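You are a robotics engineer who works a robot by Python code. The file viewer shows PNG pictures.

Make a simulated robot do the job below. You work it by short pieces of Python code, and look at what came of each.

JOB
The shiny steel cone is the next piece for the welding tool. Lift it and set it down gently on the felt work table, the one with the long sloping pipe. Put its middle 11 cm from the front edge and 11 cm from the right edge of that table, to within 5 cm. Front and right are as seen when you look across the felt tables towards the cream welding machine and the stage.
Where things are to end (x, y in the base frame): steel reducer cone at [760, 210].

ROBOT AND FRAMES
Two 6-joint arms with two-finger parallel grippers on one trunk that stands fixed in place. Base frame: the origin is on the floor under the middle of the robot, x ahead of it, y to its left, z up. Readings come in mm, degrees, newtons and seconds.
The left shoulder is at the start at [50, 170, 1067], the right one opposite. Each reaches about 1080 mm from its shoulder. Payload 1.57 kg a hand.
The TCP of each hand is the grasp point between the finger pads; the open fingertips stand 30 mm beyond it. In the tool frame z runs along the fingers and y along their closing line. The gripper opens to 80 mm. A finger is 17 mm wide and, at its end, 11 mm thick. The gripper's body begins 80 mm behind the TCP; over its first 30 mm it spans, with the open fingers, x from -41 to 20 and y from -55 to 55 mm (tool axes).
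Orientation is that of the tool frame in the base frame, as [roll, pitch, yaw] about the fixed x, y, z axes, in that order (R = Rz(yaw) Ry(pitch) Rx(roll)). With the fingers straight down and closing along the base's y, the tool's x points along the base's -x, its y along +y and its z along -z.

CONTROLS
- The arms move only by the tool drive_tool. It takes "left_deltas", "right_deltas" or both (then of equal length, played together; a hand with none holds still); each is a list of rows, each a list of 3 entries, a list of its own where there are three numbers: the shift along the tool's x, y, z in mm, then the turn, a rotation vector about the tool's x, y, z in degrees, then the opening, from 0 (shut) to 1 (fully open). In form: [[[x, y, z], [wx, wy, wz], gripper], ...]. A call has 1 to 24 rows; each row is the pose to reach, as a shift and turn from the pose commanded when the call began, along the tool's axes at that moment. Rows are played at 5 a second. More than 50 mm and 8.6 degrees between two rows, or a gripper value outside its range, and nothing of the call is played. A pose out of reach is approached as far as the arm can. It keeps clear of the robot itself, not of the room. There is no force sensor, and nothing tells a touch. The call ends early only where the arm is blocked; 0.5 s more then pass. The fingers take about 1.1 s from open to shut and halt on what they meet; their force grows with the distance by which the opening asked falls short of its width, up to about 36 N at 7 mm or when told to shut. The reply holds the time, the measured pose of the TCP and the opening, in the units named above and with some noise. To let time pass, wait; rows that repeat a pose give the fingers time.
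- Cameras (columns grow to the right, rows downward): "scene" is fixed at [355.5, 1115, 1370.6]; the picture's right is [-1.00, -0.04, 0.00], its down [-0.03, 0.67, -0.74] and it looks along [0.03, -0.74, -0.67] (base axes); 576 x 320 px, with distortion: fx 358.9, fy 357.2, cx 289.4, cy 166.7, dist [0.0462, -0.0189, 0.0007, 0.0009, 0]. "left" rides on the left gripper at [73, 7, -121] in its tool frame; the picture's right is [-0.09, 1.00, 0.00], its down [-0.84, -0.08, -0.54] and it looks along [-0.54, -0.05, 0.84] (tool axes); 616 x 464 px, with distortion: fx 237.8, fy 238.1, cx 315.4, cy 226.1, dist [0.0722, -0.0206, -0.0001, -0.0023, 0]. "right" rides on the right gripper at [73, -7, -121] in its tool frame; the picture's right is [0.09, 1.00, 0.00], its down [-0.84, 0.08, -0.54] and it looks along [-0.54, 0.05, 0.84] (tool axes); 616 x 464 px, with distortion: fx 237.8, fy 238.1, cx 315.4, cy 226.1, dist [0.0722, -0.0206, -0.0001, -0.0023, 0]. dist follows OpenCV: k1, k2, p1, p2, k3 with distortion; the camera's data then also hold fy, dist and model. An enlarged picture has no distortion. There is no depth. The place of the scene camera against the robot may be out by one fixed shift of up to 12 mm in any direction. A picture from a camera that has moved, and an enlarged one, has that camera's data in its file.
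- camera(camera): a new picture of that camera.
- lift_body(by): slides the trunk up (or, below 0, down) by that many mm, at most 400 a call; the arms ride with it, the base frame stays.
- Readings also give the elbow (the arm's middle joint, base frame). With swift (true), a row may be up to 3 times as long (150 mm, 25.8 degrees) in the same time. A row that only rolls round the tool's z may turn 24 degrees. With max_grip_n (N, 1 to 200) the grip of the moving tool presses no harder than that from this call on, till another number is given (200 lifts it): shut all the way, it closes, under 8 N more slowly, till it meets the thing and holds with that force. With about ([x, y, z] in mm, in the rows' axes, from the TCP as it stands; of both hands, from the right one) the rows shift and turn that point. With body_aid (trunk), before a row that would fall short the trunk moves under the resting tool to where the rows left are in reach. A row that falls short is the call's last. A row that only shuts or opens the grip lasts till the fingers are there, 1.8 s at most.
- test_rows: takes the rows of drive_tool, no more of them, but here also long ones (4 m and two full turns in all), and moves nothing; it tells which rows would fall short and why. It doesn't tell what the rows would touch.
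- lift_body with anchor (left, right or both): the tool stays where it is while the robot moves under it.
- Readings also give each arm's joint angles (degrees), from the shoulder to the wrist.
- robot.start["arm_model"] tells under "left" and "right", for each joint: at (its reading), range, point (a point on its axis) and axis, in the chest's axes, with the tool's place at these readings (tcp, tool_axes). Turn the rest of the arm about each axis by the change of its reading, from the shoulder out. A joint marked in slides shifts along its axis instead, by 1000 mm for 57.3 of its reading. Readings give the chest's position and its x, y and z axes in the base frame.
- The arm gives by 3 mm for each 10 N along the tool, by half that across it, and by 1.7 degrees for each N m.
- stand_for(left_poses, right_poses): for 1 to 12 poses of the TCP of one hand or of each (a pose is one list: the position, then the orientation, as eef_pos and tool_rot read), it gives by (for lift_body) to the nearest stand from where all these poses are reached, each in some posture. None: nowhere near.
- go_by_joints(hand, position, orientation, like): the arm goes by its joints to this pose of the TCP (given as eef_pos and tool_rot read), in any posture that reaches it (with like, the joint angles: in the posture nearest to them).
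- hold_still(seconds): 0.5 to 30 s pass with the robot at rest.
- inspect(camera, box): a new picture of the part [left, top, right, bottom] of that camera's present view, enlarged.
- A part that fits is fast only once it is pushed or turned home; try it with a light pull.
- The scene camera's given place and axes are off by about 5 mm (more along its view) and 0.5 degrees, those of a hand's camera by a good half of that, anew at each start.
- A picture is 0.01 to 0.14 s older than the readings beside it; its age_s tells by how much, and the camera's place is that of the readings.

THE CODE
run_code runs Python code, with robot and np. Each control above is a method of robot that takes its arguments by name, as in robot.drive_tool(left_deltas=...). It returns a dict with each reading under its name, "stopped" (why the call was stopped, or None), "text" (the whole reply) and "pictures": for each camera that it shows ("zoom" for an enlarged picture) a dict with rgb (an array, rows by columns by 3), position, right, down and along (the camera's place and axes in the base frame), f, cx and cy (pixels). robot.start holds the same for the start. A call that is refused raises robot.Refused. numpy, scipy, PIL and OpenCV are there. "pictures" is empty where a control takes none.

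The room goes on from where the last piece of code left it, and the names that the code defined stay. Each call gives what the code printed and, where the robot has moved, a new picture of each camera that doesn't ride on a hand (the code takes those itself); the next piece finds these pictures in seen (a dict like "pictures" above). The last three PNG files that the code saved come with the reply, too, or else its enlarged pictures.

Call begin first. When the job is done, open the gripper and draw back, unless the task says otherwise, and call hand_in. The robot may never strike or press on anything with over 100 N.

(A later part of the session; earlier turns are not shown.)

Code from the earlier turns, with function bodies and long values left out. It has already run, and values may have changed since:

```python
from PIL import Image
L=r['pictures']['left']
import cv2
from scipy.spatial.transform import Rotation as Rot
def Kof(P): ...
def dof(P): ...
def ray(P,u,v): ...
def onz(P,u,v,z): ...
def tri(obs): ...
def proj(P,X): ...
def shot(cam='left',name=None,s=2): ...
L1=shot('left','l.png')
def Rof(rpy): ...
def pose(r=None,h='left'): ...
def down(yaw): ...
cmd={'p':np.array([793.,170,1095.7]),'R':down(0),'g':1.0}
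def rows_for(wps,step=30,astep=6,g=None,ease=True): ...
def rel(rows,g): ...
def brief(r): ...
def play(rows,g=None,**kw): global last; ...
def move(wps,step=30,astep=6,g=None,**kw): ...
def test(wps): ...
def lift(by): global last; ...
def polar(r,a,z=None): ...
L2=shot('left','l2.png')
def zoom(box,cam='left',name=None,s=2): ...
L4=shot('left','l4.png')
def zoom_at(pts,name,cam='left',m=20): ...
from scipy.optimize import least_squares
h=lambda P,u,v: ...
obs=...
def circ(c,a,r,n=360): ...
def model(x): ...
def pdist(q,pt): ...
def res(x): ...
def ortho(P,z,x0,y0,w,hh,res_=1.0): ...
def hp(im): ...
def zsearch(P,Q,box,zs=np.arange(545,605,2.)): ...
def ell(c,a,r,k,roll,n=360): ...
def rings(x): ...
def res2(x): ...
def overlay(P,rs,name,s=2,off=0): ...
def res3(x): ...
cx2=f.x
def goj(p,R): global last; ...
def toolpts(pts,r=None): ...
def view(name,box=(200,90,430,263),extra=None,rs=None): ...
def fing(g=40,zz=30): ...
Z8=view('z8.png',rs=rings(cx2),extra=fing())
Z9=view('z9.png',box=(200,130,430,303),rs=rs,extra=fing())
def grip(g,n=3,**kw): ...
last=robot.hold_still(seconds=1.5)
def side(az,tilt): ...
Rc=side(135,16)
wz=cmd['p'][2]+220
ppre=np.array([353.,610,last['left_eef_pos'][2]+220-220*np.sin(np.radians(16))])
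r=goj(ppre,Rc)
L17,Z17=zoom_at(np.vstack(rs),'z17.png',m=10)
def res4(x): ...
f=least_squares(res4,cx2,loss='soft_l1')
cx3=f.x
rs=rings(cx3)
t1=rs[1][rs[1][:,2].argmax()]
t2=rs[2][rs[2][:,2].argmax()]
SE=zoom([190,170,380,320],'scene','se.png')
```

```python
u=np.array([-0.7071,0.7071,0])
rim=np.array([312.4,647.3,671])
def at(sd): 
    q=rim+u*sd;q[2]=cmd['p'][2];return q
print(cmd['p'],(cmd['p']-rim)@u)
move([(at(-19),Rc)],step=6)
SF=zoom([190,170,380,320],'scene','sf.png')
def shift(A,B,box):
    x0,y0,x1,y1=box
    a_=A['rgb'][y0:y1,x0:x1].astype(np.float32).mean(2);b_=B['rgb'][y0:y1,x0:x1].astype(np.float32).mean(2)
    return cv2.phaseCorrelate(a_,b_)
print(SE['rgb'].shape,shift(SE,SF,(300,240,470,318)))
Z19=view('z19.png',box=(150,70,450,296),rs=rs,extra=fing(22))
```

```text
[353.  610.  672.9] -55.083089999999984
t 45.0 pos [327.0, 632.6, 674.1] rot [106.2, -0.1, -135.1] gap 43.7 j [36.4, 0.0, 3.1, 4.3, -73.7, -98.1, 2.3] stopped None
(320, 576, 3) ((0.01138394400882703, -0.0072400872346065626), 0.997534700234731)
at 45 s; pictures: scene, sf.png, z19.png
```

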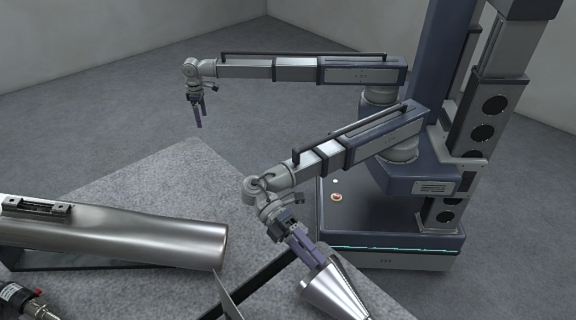

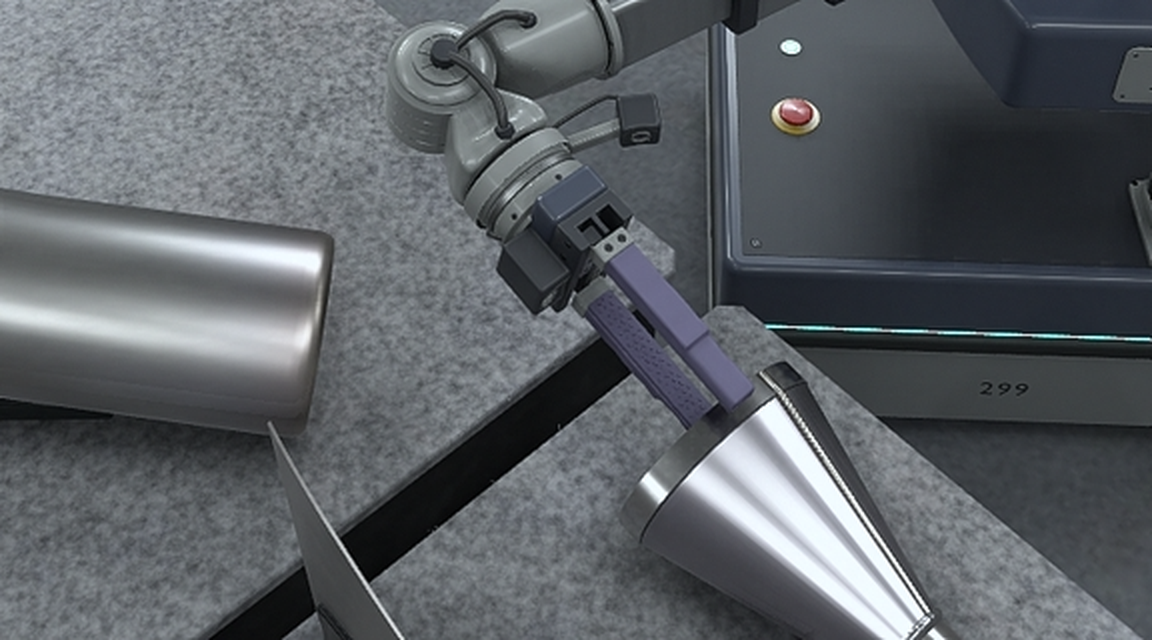

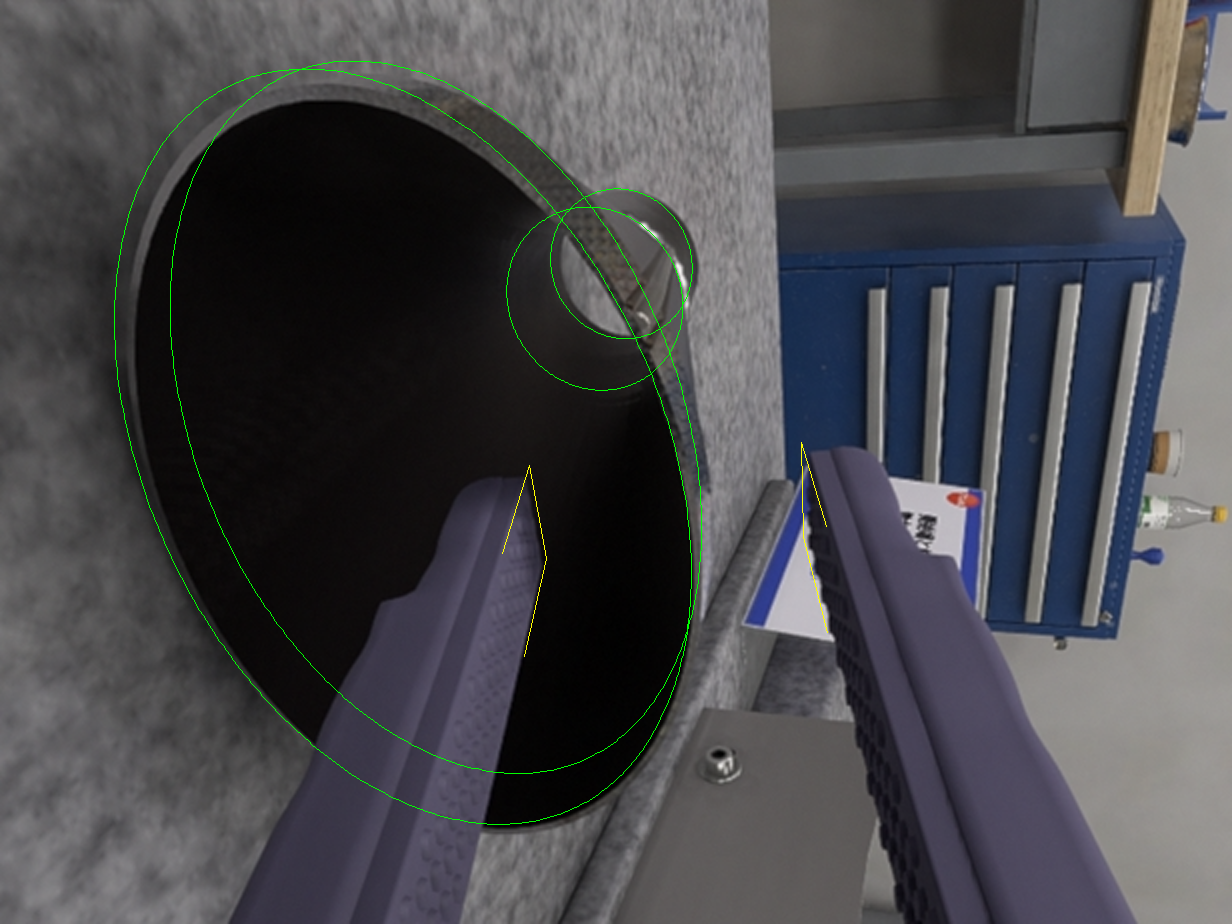

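```python
for sd in (-6,10,28):
    move([(at(sd),Rc)],step=5)
    SG=zoom([190,170,380,320],'scene')
    sh=shift(SE,SG,(300,240,470,318));print(sd,sh)
    if np.hypot(*sh[0])>1.0: print('moved!');break
else:
    lift(-9.5)
SG=zoom([190,170,380,320],'scene','sg.png');print(shift(SE,SG,(300,240,470,318)))
Z20=view('z20.png',box=(150,130,450,356),rs=rs,extra=fing(22))
```

```text
t 45.9 pos [316.4, 645.6, 674.0] rot [106.2, -0.1, -135.1] gap 43.7 j [38.0, 0.0, 3.1, 4.2, -73.7, -96.7, 1.9] stopped None
-6 ((0.0031193444302886064, -0.018496757504259165), 0.9968720144695706)
t 47.0 pos [306.1, 655.1, 673.9] rot [106.2, -0.1, -135.1] gap 43.7 j [39.6, 0.0, 3.0, 4.1, -73.7, -95.1, 1.4] stopped None
10 ((0.01862491244568787, -0.017732644148175325), 1.001333563791381)
t 48.2 pos [291.5, 666.3, 673.7] rot [106.2, -0.1, -135.1] gap 43.7 j [41.6, 0.0, 2.9, 4.1, -73.8, -93.2, 0.9] stopped None
28 ((0.018979103951053844, -0.048307030720280864), 0.8827534166640706)
t 49.0 pos [292.5, 666.6, 663.9] rot [106.1, -0.1, -135.1] gap 43.7 j [41.5, 0.0, 2.9, 4.1, -73.9, -93.2, 0.9] stopped None
((0.011857140551938983, -0.07133415723865966), 0.8630084115929074)
at 49 s; pictures: scene, sg.png, z20.png
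```

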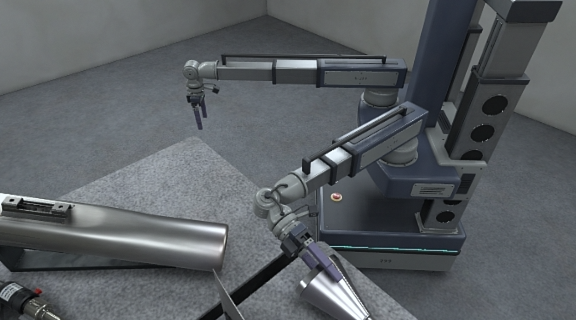

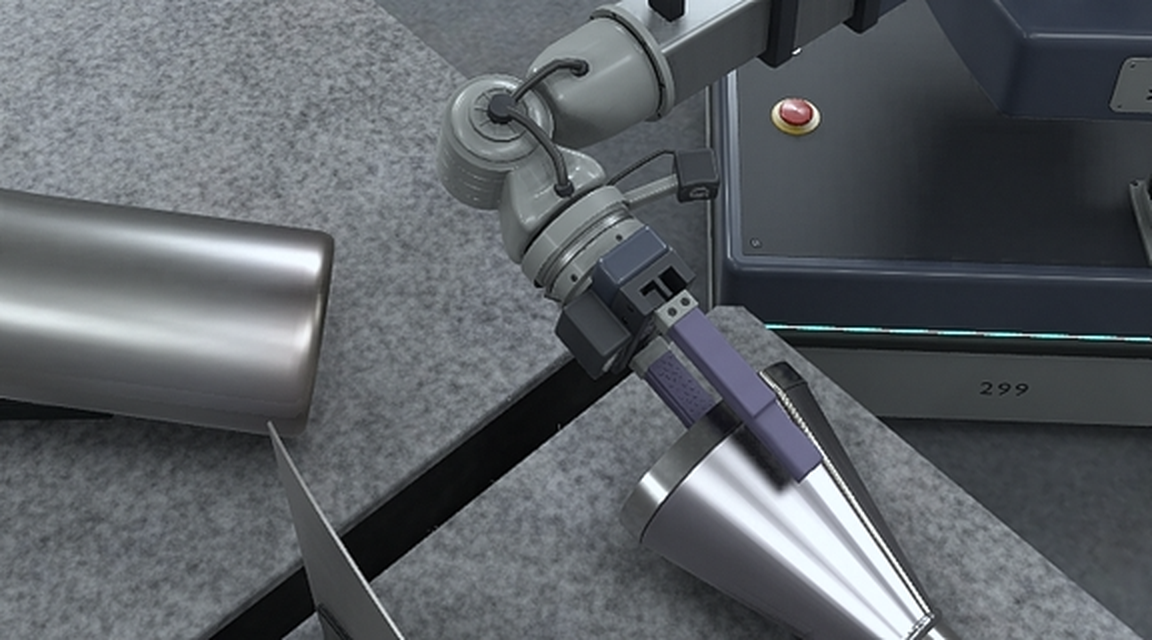

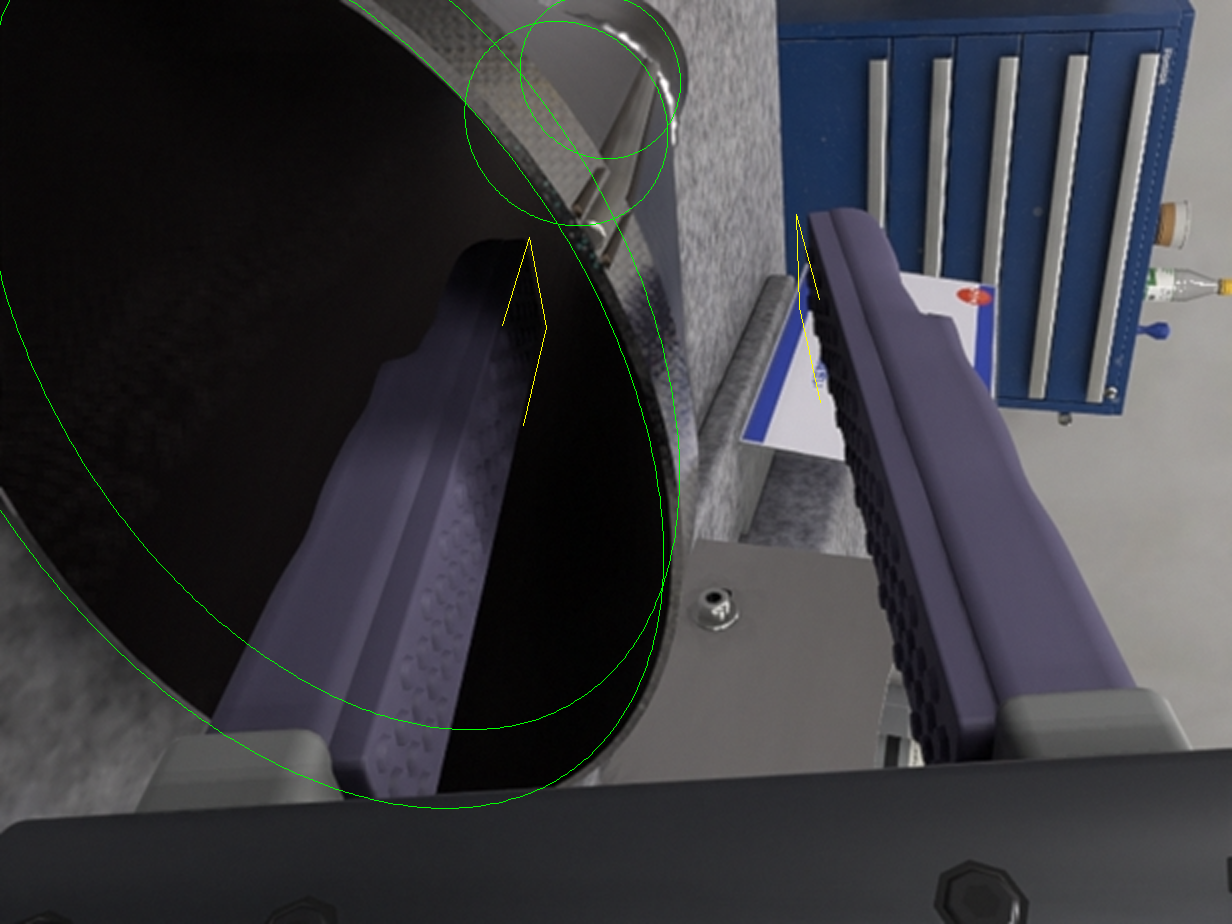

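```python
grip(0.18,3)
Z21=view('z21.png',box=(210,150,450,331))
SG=zoom([190,170,380,320],'scene','sg.png');print(shift(SE,SG,(300,240,470,318)))
```

```text
t 50.3 pos [292.8, 666.9, 663.8] rot [106.3, -0.2, -135.1] gap 13.7 j [41.6, 0.0, 3.0, 4.1, -73.8, -93.2, 0.8] stopped None
((0.020276060285368658, -0.03242790676266338), 0.8352193178070916)
at 50 s; pictures: scene, z21.png, sg.png
```

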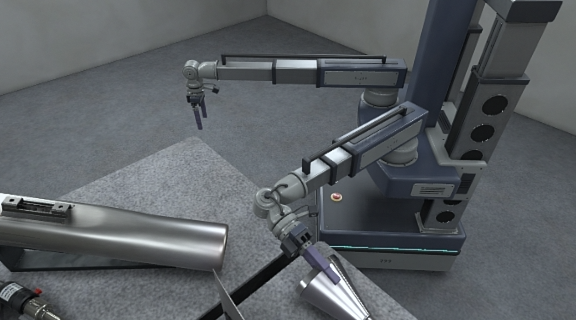

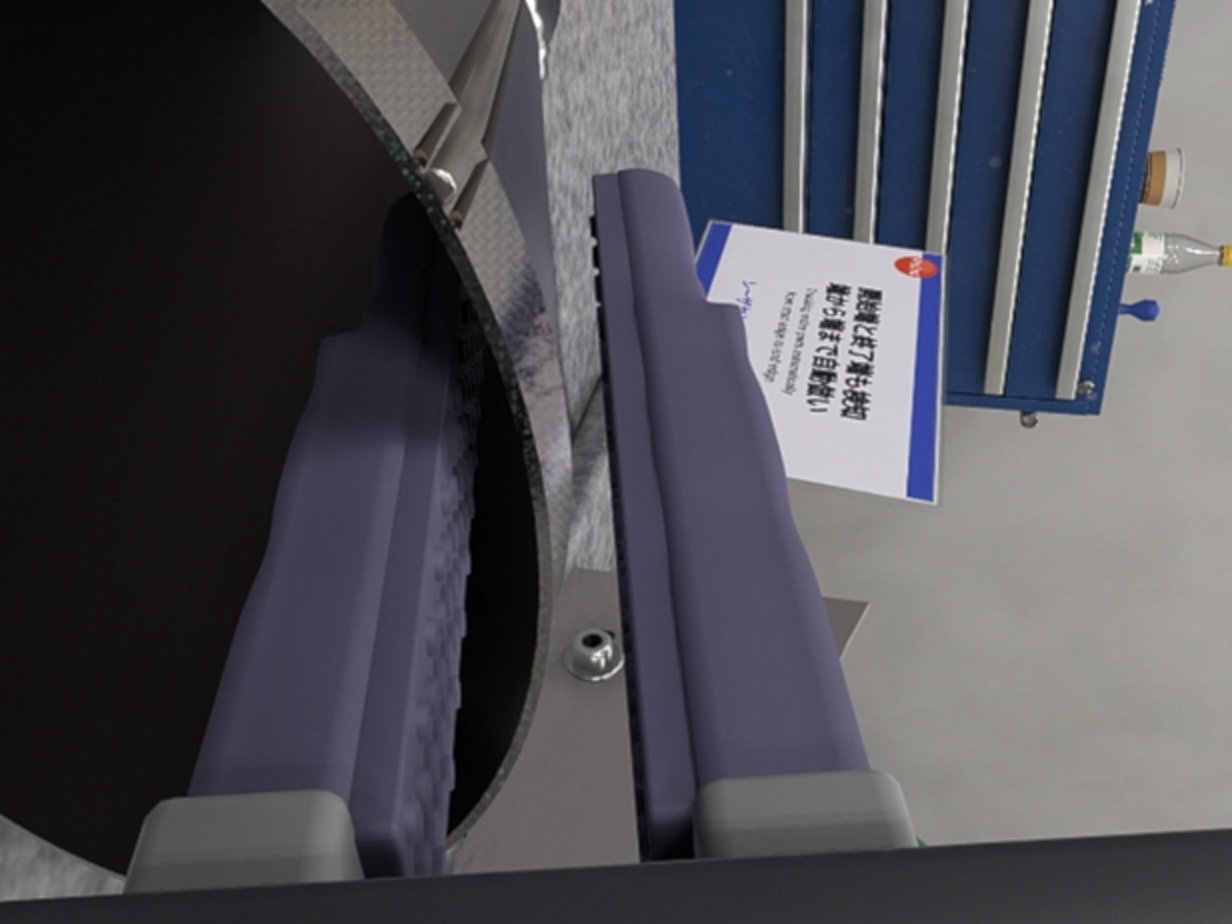

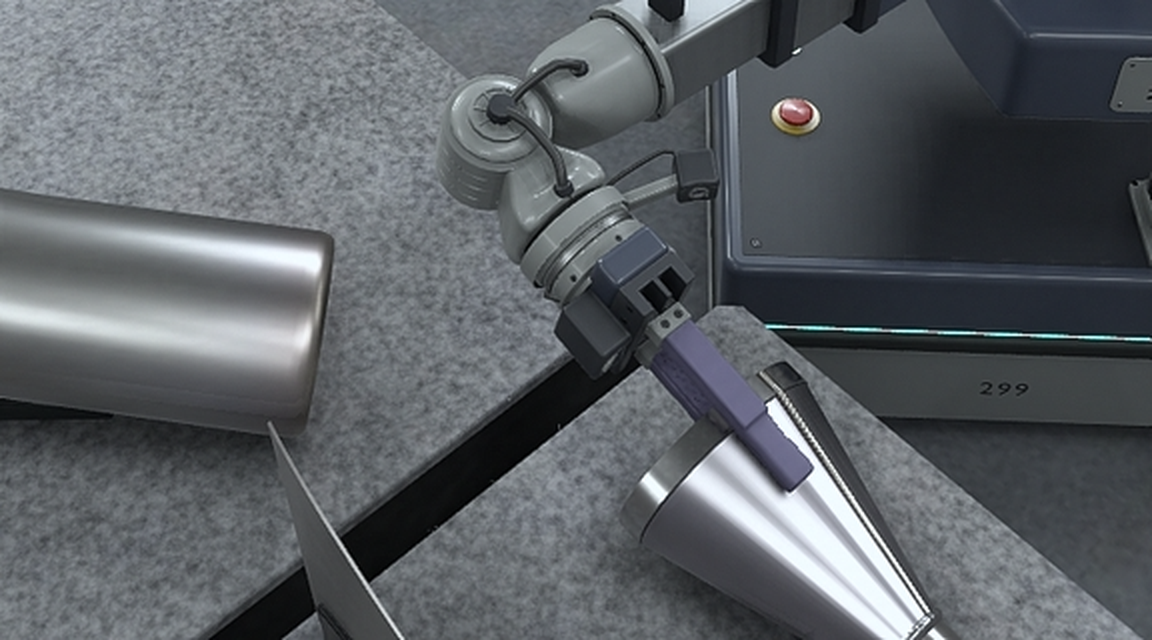

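```python
grip(0.0,5)
pg,Rg=pose();zcmd_g=cmd['p'][2];chest_g=last['chest position'][2]
Z22=view('z22.png',box=(150,70,450,296));G0=shot('left')
SH=zoom([270,224,400,320],'scene')
lift(15)
last=robot.hold_still(seconds=1.5);brief(last)
Z23=view('z23.png',box=(150,70,450,296));G1=shot('left')
SI=zoom([270,224,400,320],'scene')
Image.fromarray(np.vstack([SH['rgb'],SI['rgb']])).resize((1152,1280),Image.LANCZOS).save('sc.png')
```

```text
t 51.9 pos [291.4, 666.7, 665.1] rot [105.8, -0.1, -135.1] gap 4.4 j [41.6, 0.0, 2.9, 4.1, -74.2, -93.2, 0.8] stopped None
t 52.9 pos [292.9, 667.6, 679.0] rot [106.2, -0.2, -135.1] gap 4.4 j [41.6, 0.0, 3.0, 4.1, -73.8, -93.3, 0.8] stopped None
t 54.4 pos [291.8, 666.9, 679.5] rot [106.3, 0.2, -135.2] gap 4.4 j [41.6, 0.0, 2.9, 4.1, -73.6, -93.1, 1.1] stopped None
at 54 s; pictures: scene, z22.png, z23.png, sc.png
```

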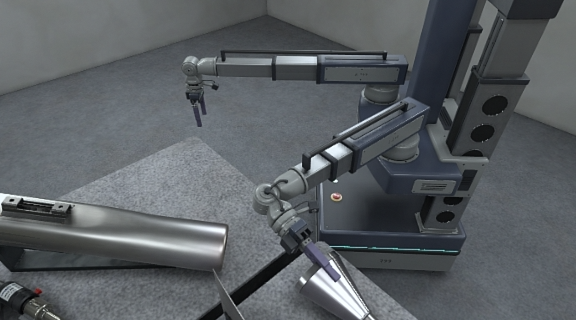

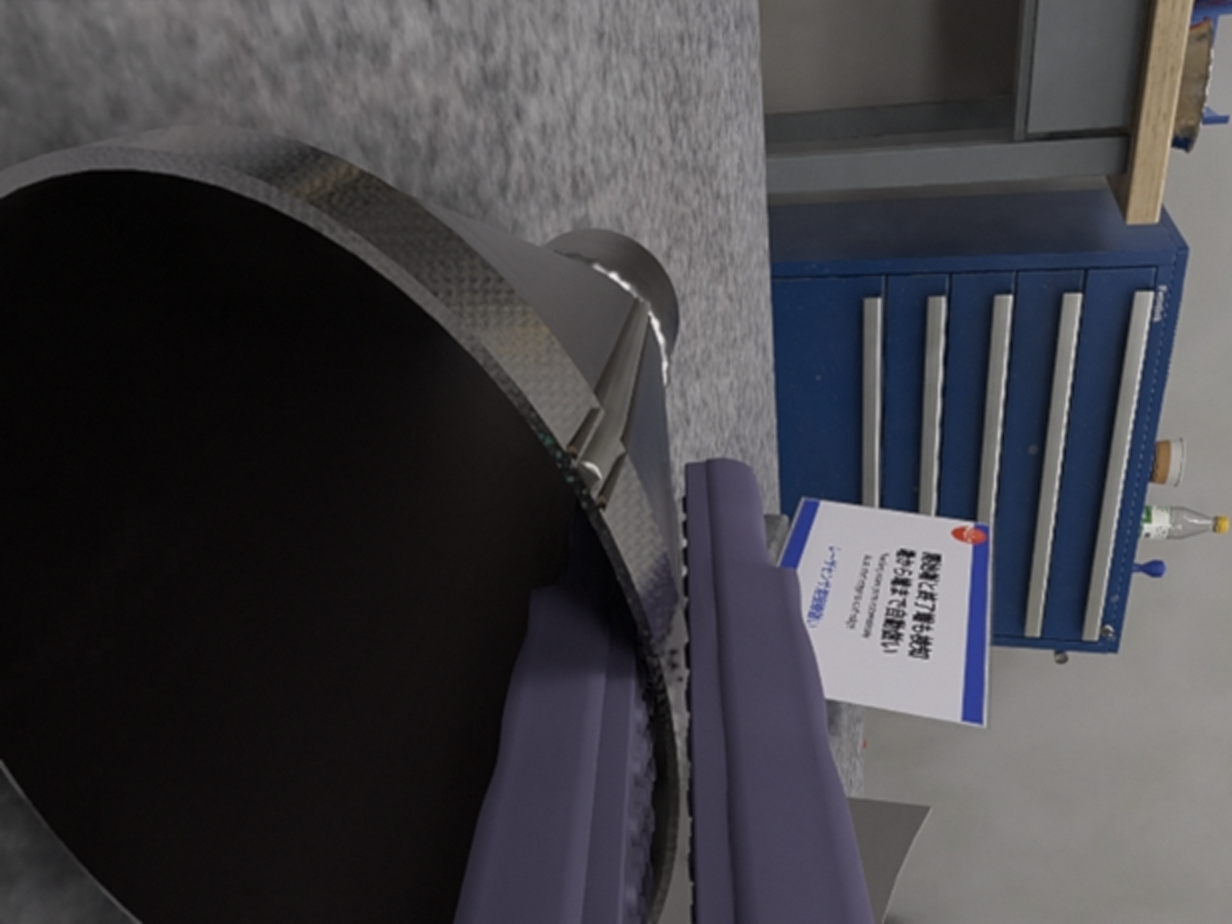

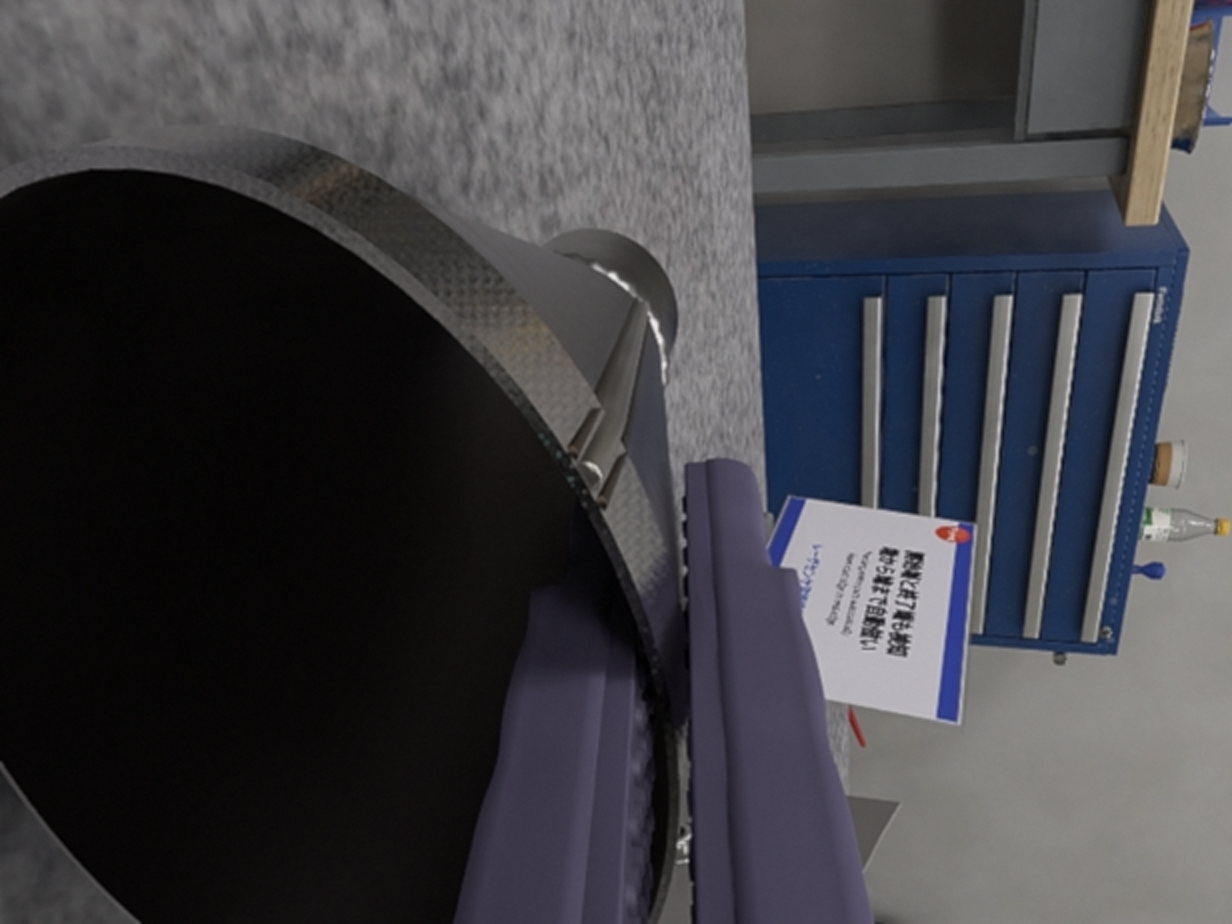

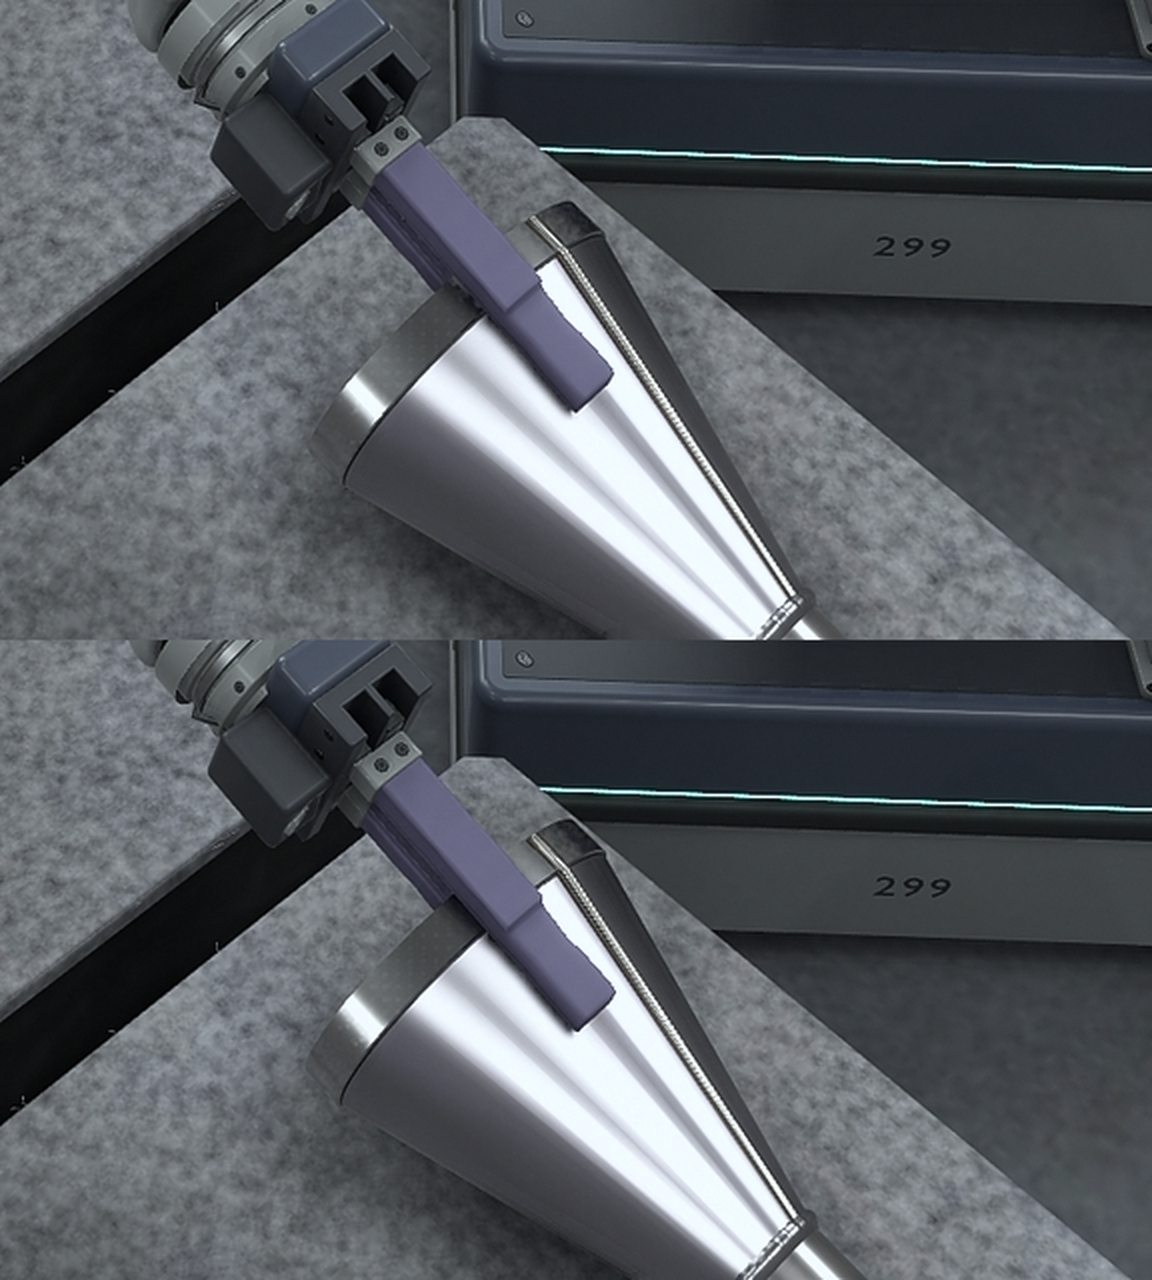

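```python
def line(P,pts,z=581):
    Q=np.array([onz(P,(a+.5)/2-.5,(b+.5)/2-.5,z)[:2] for a,b in pts]);d=Q[-1]-Q[0];d/=np.linalg.norm(d);return Q[0],d
T=np.array([760,210.])
for n,(P,pts) in dict(front=(L,[(478,182),(575,3)]),right=(L,[(480,224),(765,455)]),front2=(L2,[(135,158),(650,73)]),right2=(L2,[(123,172),(350,535)])).items():
    q,d=line(P,pts);print(n,q,np.degrees(np.arctan2(d[1],d[0])),abs(d[0]*(T-q)[1]-d[1]*(T-q)[0]))
print('bracket',*tri([(L1,1150/2,290/2),(L2,478/2,571/2)]))
lift(170)
def wpose(a,rr,az,z):
    w=polar(rr,a,0);t=np.radians(16)
    p=w+220*np.cos(t)*np.array([np.cos(np.radians(az)),np.sin(np.radians(az)),0]);p[2]=z
    return p,side(az,16)
w0=cmd['p']-220*Rc.apply([0,0,1]);a0=np.degrees(np.arctan2(w0[1]-170,w0[0]-49.9));r0=np.hypot(w0[0]-49.9,w0[1]-170)
pd=np.array([760-51*.7071,210-51*.7071,cmd['p'][2]]);Rd=side(45,16)
w1=pd-220*Rd.apply([0,0,1]);a1=np.degrees(np.arctan2(w1[1]-170,w1[0]-49.9));r1=np.hypot(w1[0]-49.9,w1[1]-170)
print(a0,r0,a1,r1)
sm=lambda t:t*t*(3-2*t)
z=cmd['p'][2]
leg1=[wpose(a0+(a1-a0)*sm(t),r0+(r1-r0)*sm(t),135+(a1-a0)*sm(t),z) for t in np.linspace(0,1,25)[1:]]
leg2=[wpose(a1,r1,135+(a1-a0)+(45-135-(a1-a0))*sm(t),z) for t in np.linspace(0,1,15)[1:]]
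print(max(np.linalg.norm(leg1[i+1][0]-leg1[i][0]) for i in range(23)))
print(robot.test_rows(left_deltas=rel(leg1,0))['text'])
G2=shot('left','g2.png')
```

```text
front [737.   69.9] 135.05305531628107 115.41686060786768
right [762.3  64. ] 44.72966276913463 105.38190550438304
front2 [735.4  69.1] 135.1301451653229 117.24984635910073
right2 [758.2  60.9] 44.33946825751448 105.38347596250082
bracket [873.8 604.9 784.8] [2.483856221614888, 2.4838562216147686]
t 56.9 pos [292.3, 667.0, 849.0] rot [106.2, 0.1, -135.0] gap 4.4 j [41.6, 0.0, 2.9, 4.1, -73.9, -93.1, 1.0] stopped None
41.54407949172544 524.0706350802586 -15.51444525554636 544.3345669243215
35.45693260367103
left hand would fall short: row 16 (row 16: the arm can't take that pose from this posture; short by 11.0 mm and 1.0 degrees; another posture of the arm reaches the last pose; with body_aid the robot looks for a place from which the rows are in reach)
at 57 s; pictures: scene, g2.png
```

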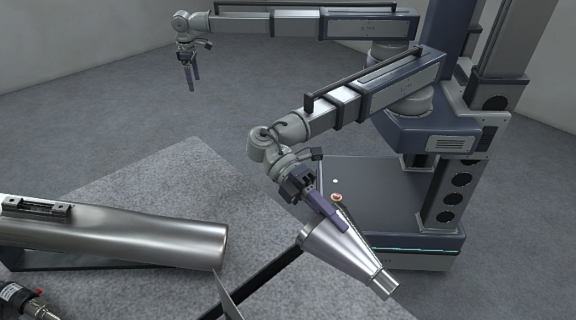

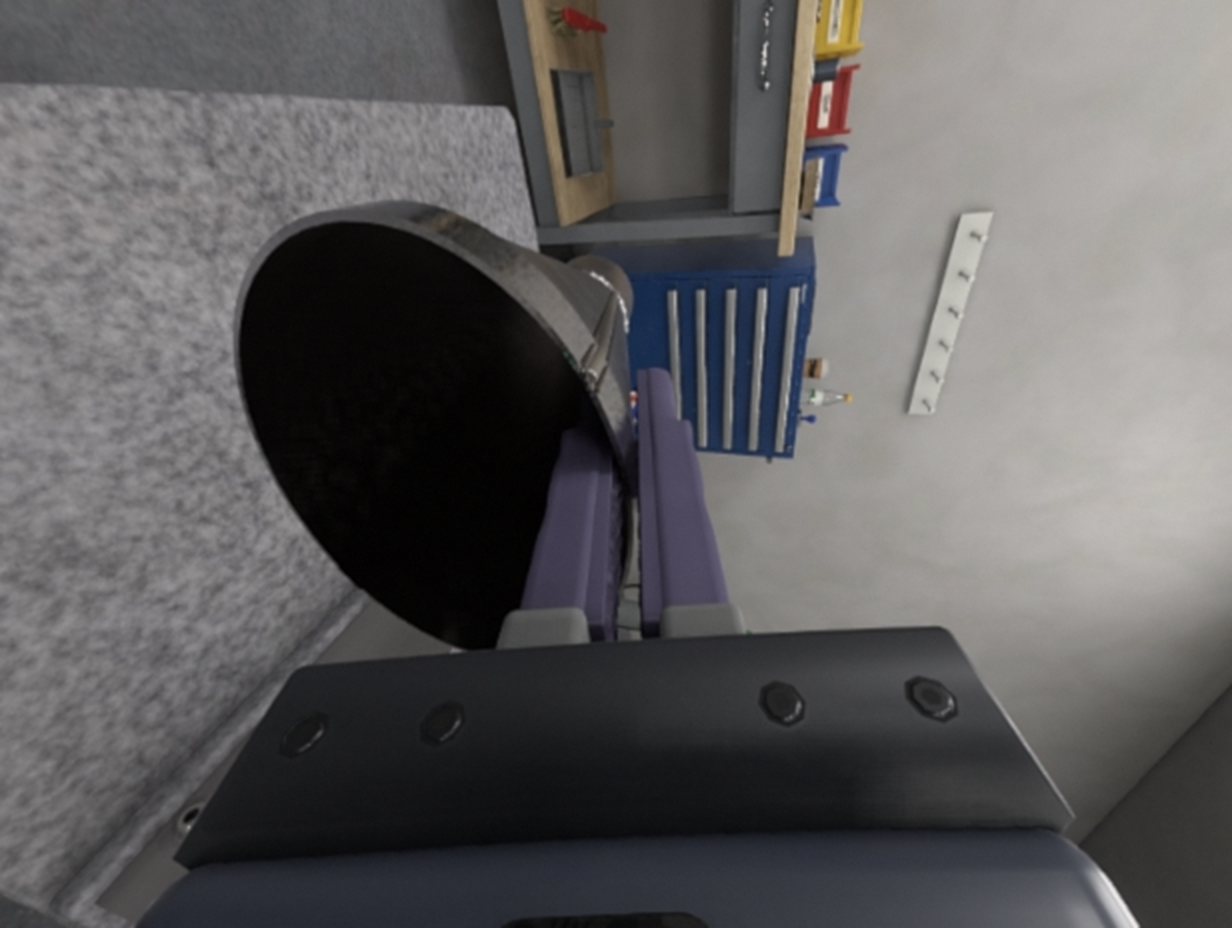

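```python
zr=last['right_eef_pos'][2];ar=np.radians(-10)
r=robot.go_by_joints(hand='right',position=[49.9+743*np.cos(ar),-170+743*np.sin(ar),zr],orientation=down(-10).as_euler('xyz',degrees=True).tolist(),like=last['right_joint angles']);last=r
print(r['right_eef_pos'],r['right_joint angles']);brief(r)
def ok(rows): return 'every row' in robot.test_rows(left_deltas=rel(rows,cmd['g']))['text']
def slope(rows,dz):
    d=np.array([np.linalg.norm(p-cmd['p']) for p,_ in rows]);d=d/d.max()
    return [(p+[0,0,dz*k],R) for (p,R),k in zip(rows,d)]
def leg(aA,aB,rA,rB,azA,azB,n=20):
    z=cmd['p'][2]
    return [wpose(aA+(aB-aA)*sm(t),rA+(rB-rA)*sm(t),azA+(azB-azA)*sm(t),z) for t in np.linspace(0,1,n+1)[1:]]
am=(a0+a1)/2;rm=(r0+r1)/2
rows=leg(a0,am,r0,rm,135,135+am-a0)
print([(dz,ok(slope(rows,dz))) for dz in (-3,-2,-1,0,1,2,3)])
```

```text
[781.4, -299.3, 689.3] [10.0, 0.0, 8.6, 11.1, 0.0, -90.2, 0.0]
t 58.5 pos [292.8, 666.5, 848.9] rot [106.2, 0.1, -135.1] gap 4.4 j [41.6, 0.0, 2.9, 4.1, -73.8, -93.2, 1.1] stopped None
[(-3, True), (-2, True), (-1, True), (0, True), (1, True), (2, False), (3, False)]
at 59 s; pictures: scene
```

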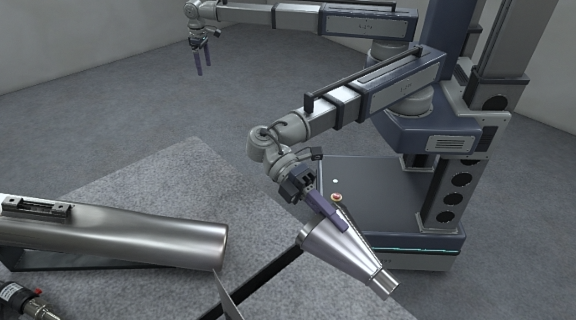

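```python
def auto(rows):
    good=[dz for dz in (-4,-3,-2,-1,0,1,2,3,4) if ok(slope(rows,dz))]
    print('good',good)
    if not good: raise RuntimeError('no feasible')
    dz=float(np.median(good));z=rows[-1][0][2]
    r=play(slope(rows,dz));cmd['p'][2]=z
    bad=[k for k in r if 'out of reach' in k]
    if bad or r['stopped']: print(r['text']);raise RuntimeError('short')
    return r
auto(rows)
G3=shot('left','g3.png')
auto(leg(am,a1,rm,r1,135+am-a0,135+a1-a0))
G4=shot('left','g4.png')
```

```text
good [-4, -3, -2, -1, 0, 1]
t 62.7 pos [510.3, 492.0, 849.1] rot [106.2, 0.1, -163.4] gap 4.4 j [13.0, 0.0, 3.3, 4.3, -73.7, -93.3, 1.2] stopped None
good [-4, -3, -2, -1, 0, 1, 2]
t 67.0 pos [619.5, 228.9, 847.9] rot [106.1, -0.1, 168.2] gap 4.4 j [-15.6, 0.0, 3.7, 4.6, -73.8, -93.6, 1.0] stopped None
at 67 s; pictures: scene, g3.png, g4.png
```

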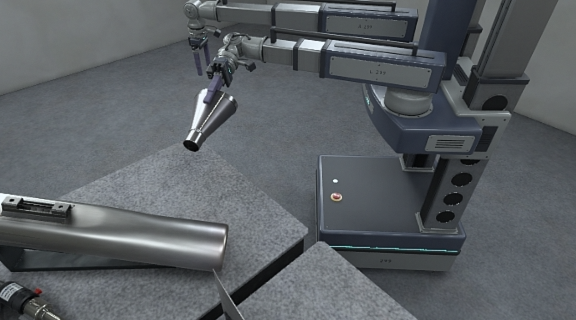

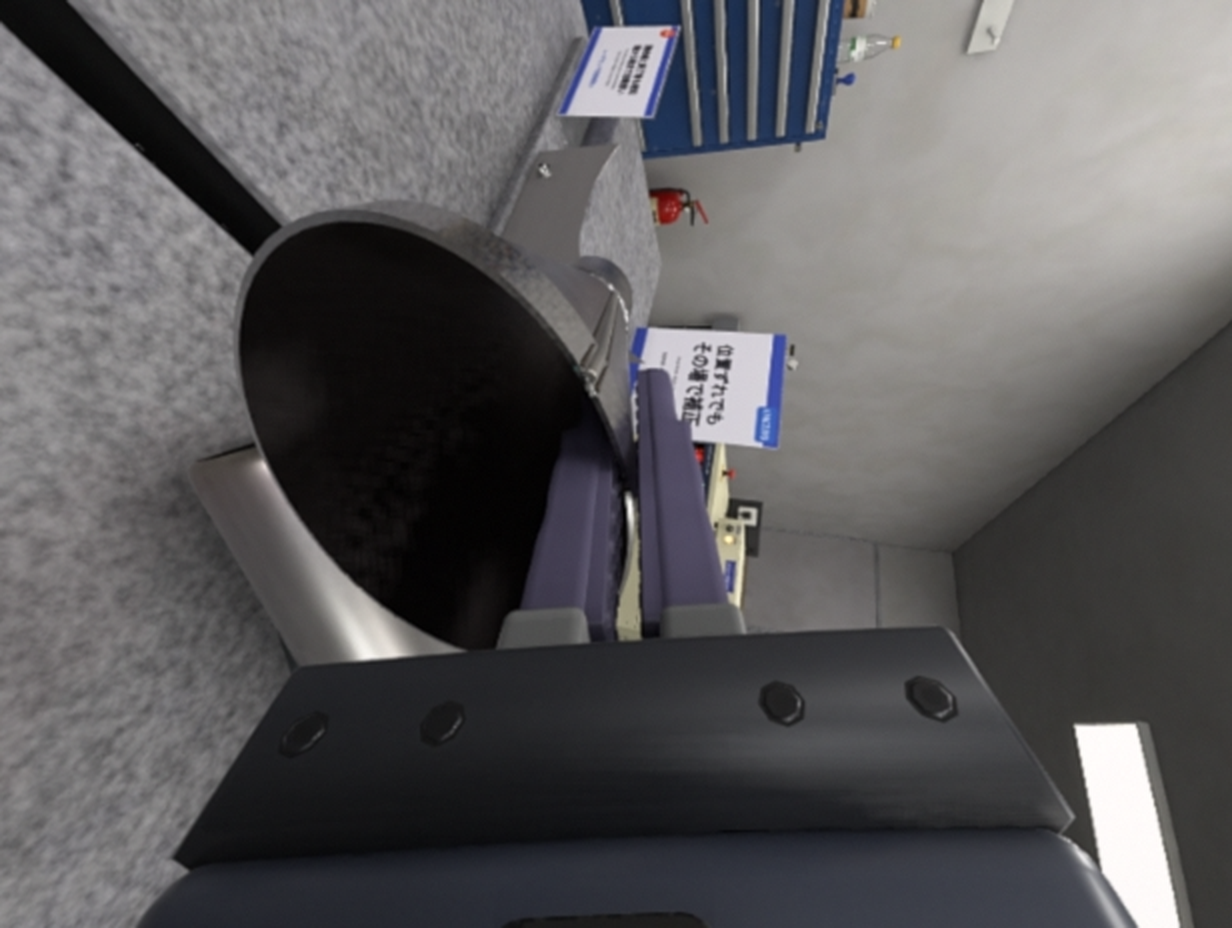

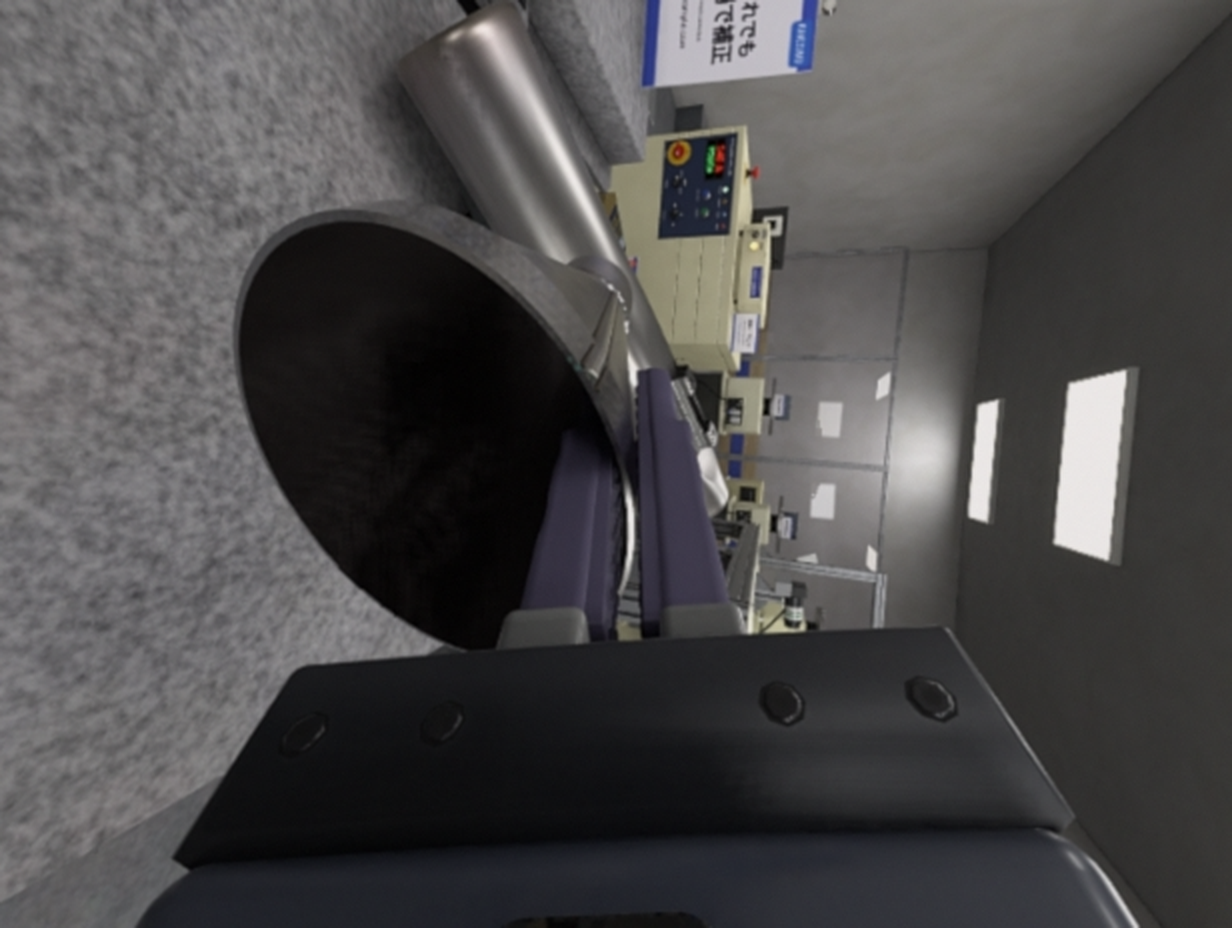

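```python
auto(leg(a1,a1,r1,r1,135+a1-a0,45,n=16))
rsT=[Rg.inv().apply(X+[0,0,0.5]-pg) for X in rs]
def held(): 
    p,R=pose();return [p+R.apply(X) for X in rsT]
def rep():
    H=held();m=(H[0][:-1].mean(0)+H[3][:-1].mean(0))/2
    print('mid',m,'low',H[1][:,2].min(),H[3][:,2].min(),'chest',last['chest position'][2],'grasp chest',chest_g)
rep()
lift(-(cmd['p'][2]-zcmd_g)+28);rep()
G5=shot('left','g5.png')
SJ=zoom([110,100,260,200],'scene','sj.png')
print('table z',zsearch(L,G5,(640,230,50,50),np.arange(560,600,1.)),zsearch(L1,G5,(640,230,50,50),np.arange(560,600,1.)))
print('table2 z',zsearch(L4,G0,(215,640,40,30),np.arange(560,600,1.)),zsearch(L4,L17,(215,640,40,30),np.arange(560,600,1.)))
```

```text
good [-2, -1, 0, 1, 2, 3, 4]
t 70.5 pos [724.0, 173.3, 848.7] rot [106.1, 0.2, 135.1] gap 4.4 j [-15.6, 0.0, 3.7, 4.6, -71.8, -62.0, -8.7] stopped None
mid [764.6 211.9 796.9] low 762.6398550088932 760.8121697395429 chest 910.8 grasp chest 725.3
t 72.8 pos [722.8, 172.6, 692.7] rot [106.1, 0.1, 135.1] gap 4.4 j [-15.7, 0.0, 3.6, 4.6, -71.7, -62.0, -8.7] stopped None
mid [763.4 211.3 640.9] low 606.641819703712 604.8080830571502 chest 754.0 grasp chest 725.3
table z (np.float64(577.0), np.float64(0.16)) (np.float64(578.0), np.float64(-0.04))
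table2 z (np.float64(560.0), np.float64(0.55)) (np.float64(573.0), np.float64(0.68))
at 73 s; pictures: scene, g5.png, sj.png
```

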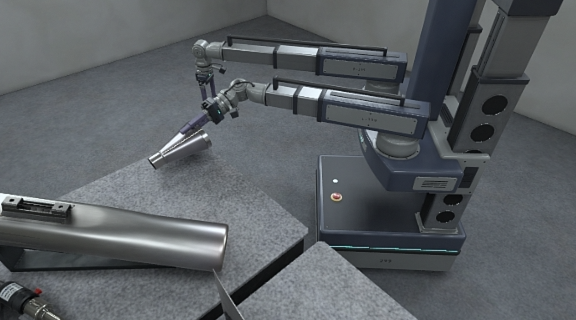

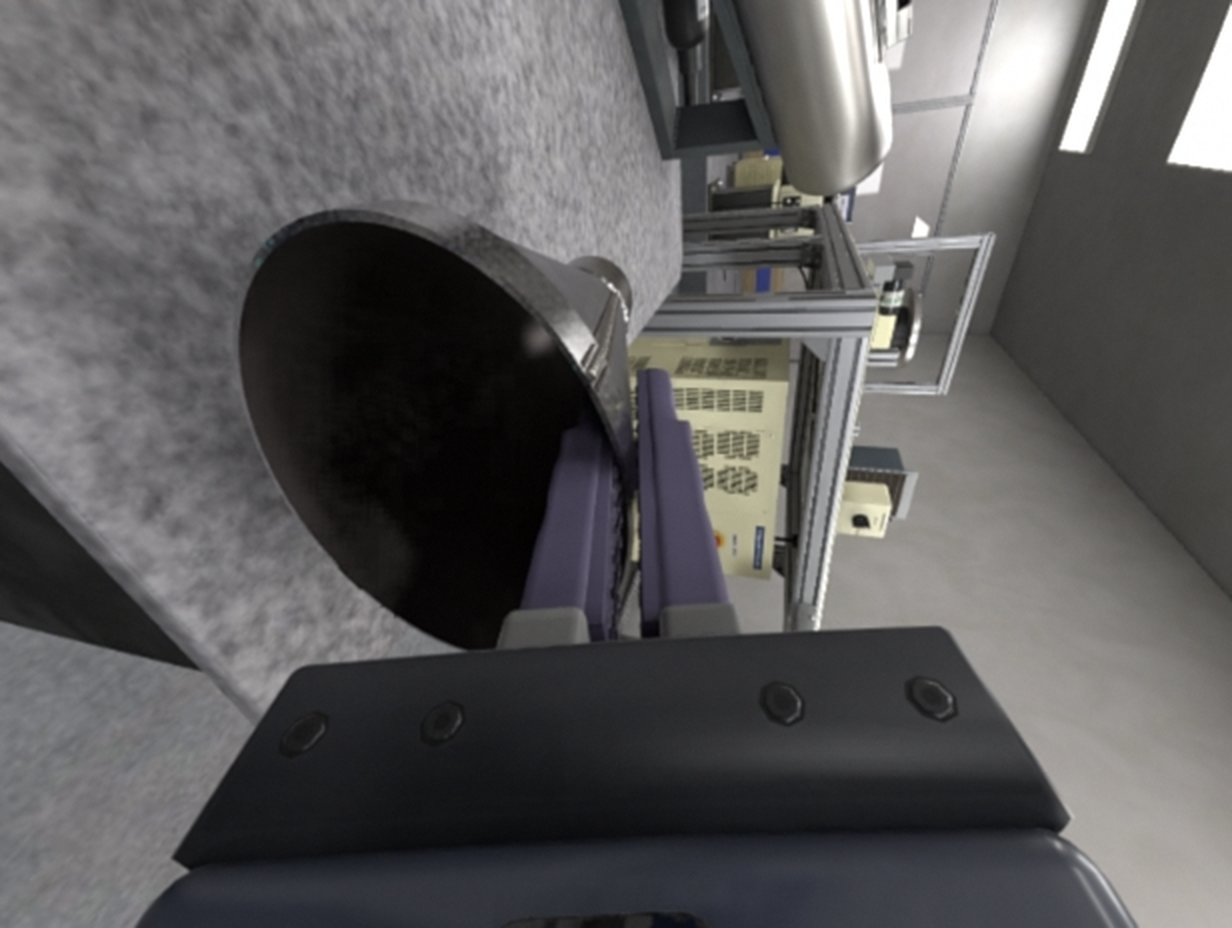

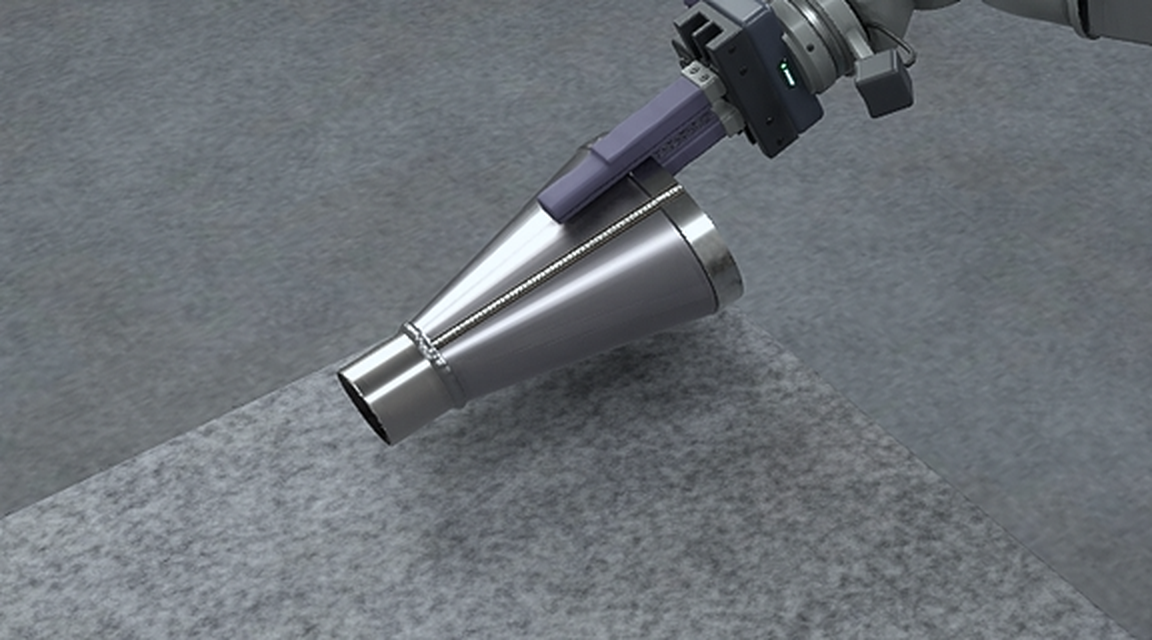

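```python
prev=SJ;seq=[SJ]
for d in (-15,-5,-3,-2,-2,-2):
    lift(d);rep()
    cur=zoom([110,100,260,200],'scene');seq.append(cur)
    print('   step',d,'neck',np.round(shift(prev,cur,(160,160,230,228))[0],2).tolist(),'mouth',np.round(shift(prev,cur,(320,80,380,150))[0],2).tolist())
    prev=cur
    if last['left_tool_rot'][0]<105.65: print('touch');break
G6=shot('left','g6.png')
Image.fromarray(cur['rgb']).resize((1152,640),Image.LANCZOS).save('sj.png')
```

```text
t 73.8 pos [722.7, 172.7, 677.7] rot [106.4, 0.0, 135.1] gap 4.4 j [-15.7, 0.0, 3.6, 4.6, -71.5, -62.1, -8.8] stopped None
mid [763.  211.2 625.6] low 591.7887861705458 589.0511563930576 chest 739.0 grasp chest 725.3
   step -15 neck [4.19, 11.3] mouth [1.64, 12.01]
t 74.5 pos [722.7, 173.0, 670.4] rot [106.1, 0.0, 135.1] gap 4.4 j [-15.7, 0.0, 3.6, 4.6, -71.7, -62.0, -8.7] stopped None
mid [763.2 211.7 618.6] low 584.3440465466726 582.504264108779 chest 734.1 grasp chest 725.3
   step -5 neck [0.55, 4.03] mouth [0.75, 4.48]
t 75.0 pos [723.8, 172.8, 669.4] rot [106.1, 0.0, 135.1] gap 4.4 j [-15.7, 0.0, 3.6, 4.6, -71.8, -62.0, -8.7] stopped None
mid [764.3 211.5 617.6] low 583.3440465466726 581.504264108779 chest 730.3 grasp chest 725.3
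   step -3 neck [0.47, 1.26] mouth [0.25, 1.49]
t 75.8 pos [723.2, 173.2, 666.5] rot [106.1, 0.0, 135.1] gap 4.4 j [-15.7, 0.0, 3.6, 4.6, -71.7, -62.1, -8.7] stopped None
mid [763.7 211.9 614.7] low 580.4440465466727 578.604264108779 chest 727.5 grasp chest 725.3
   step -2 neck [0.62, 1.45] mouth [0.31, 1.49]
t 76.6 pos [721.9, 172.5, 664.7] rot [105.8, 0.0, 135.1] gap 4.4 j [-15.7, 0.0, 3.6, 4.6, -71.9, -62.0, -8.6] stopped None
mid [762.6 211.4 613.1] low 578.5016661902343 577.5597815305 chest 727.6 grasp chest 725.3
   step -2 neck [-0.29, 0.21] mouth [-0.15, 0.58]
t 77.4 pos [724.0, 172.2, 666.0] rot [105.5, -0.1, 135.1] gap 4.4 j [-15.8, 0.0, 3.6, 4.6, -72.4, -62.0, -8.4] stopped None
mid [764.8 211.4 614.7] low 579.6631014640168 579.6141344375368 chest 724.6 grasp chest 725.3
   step -2 neck [0.02, 0.02] mouth [0.33, 0.52]
touch
at 77 s; pictures: scene, g6.png, sj.png
```

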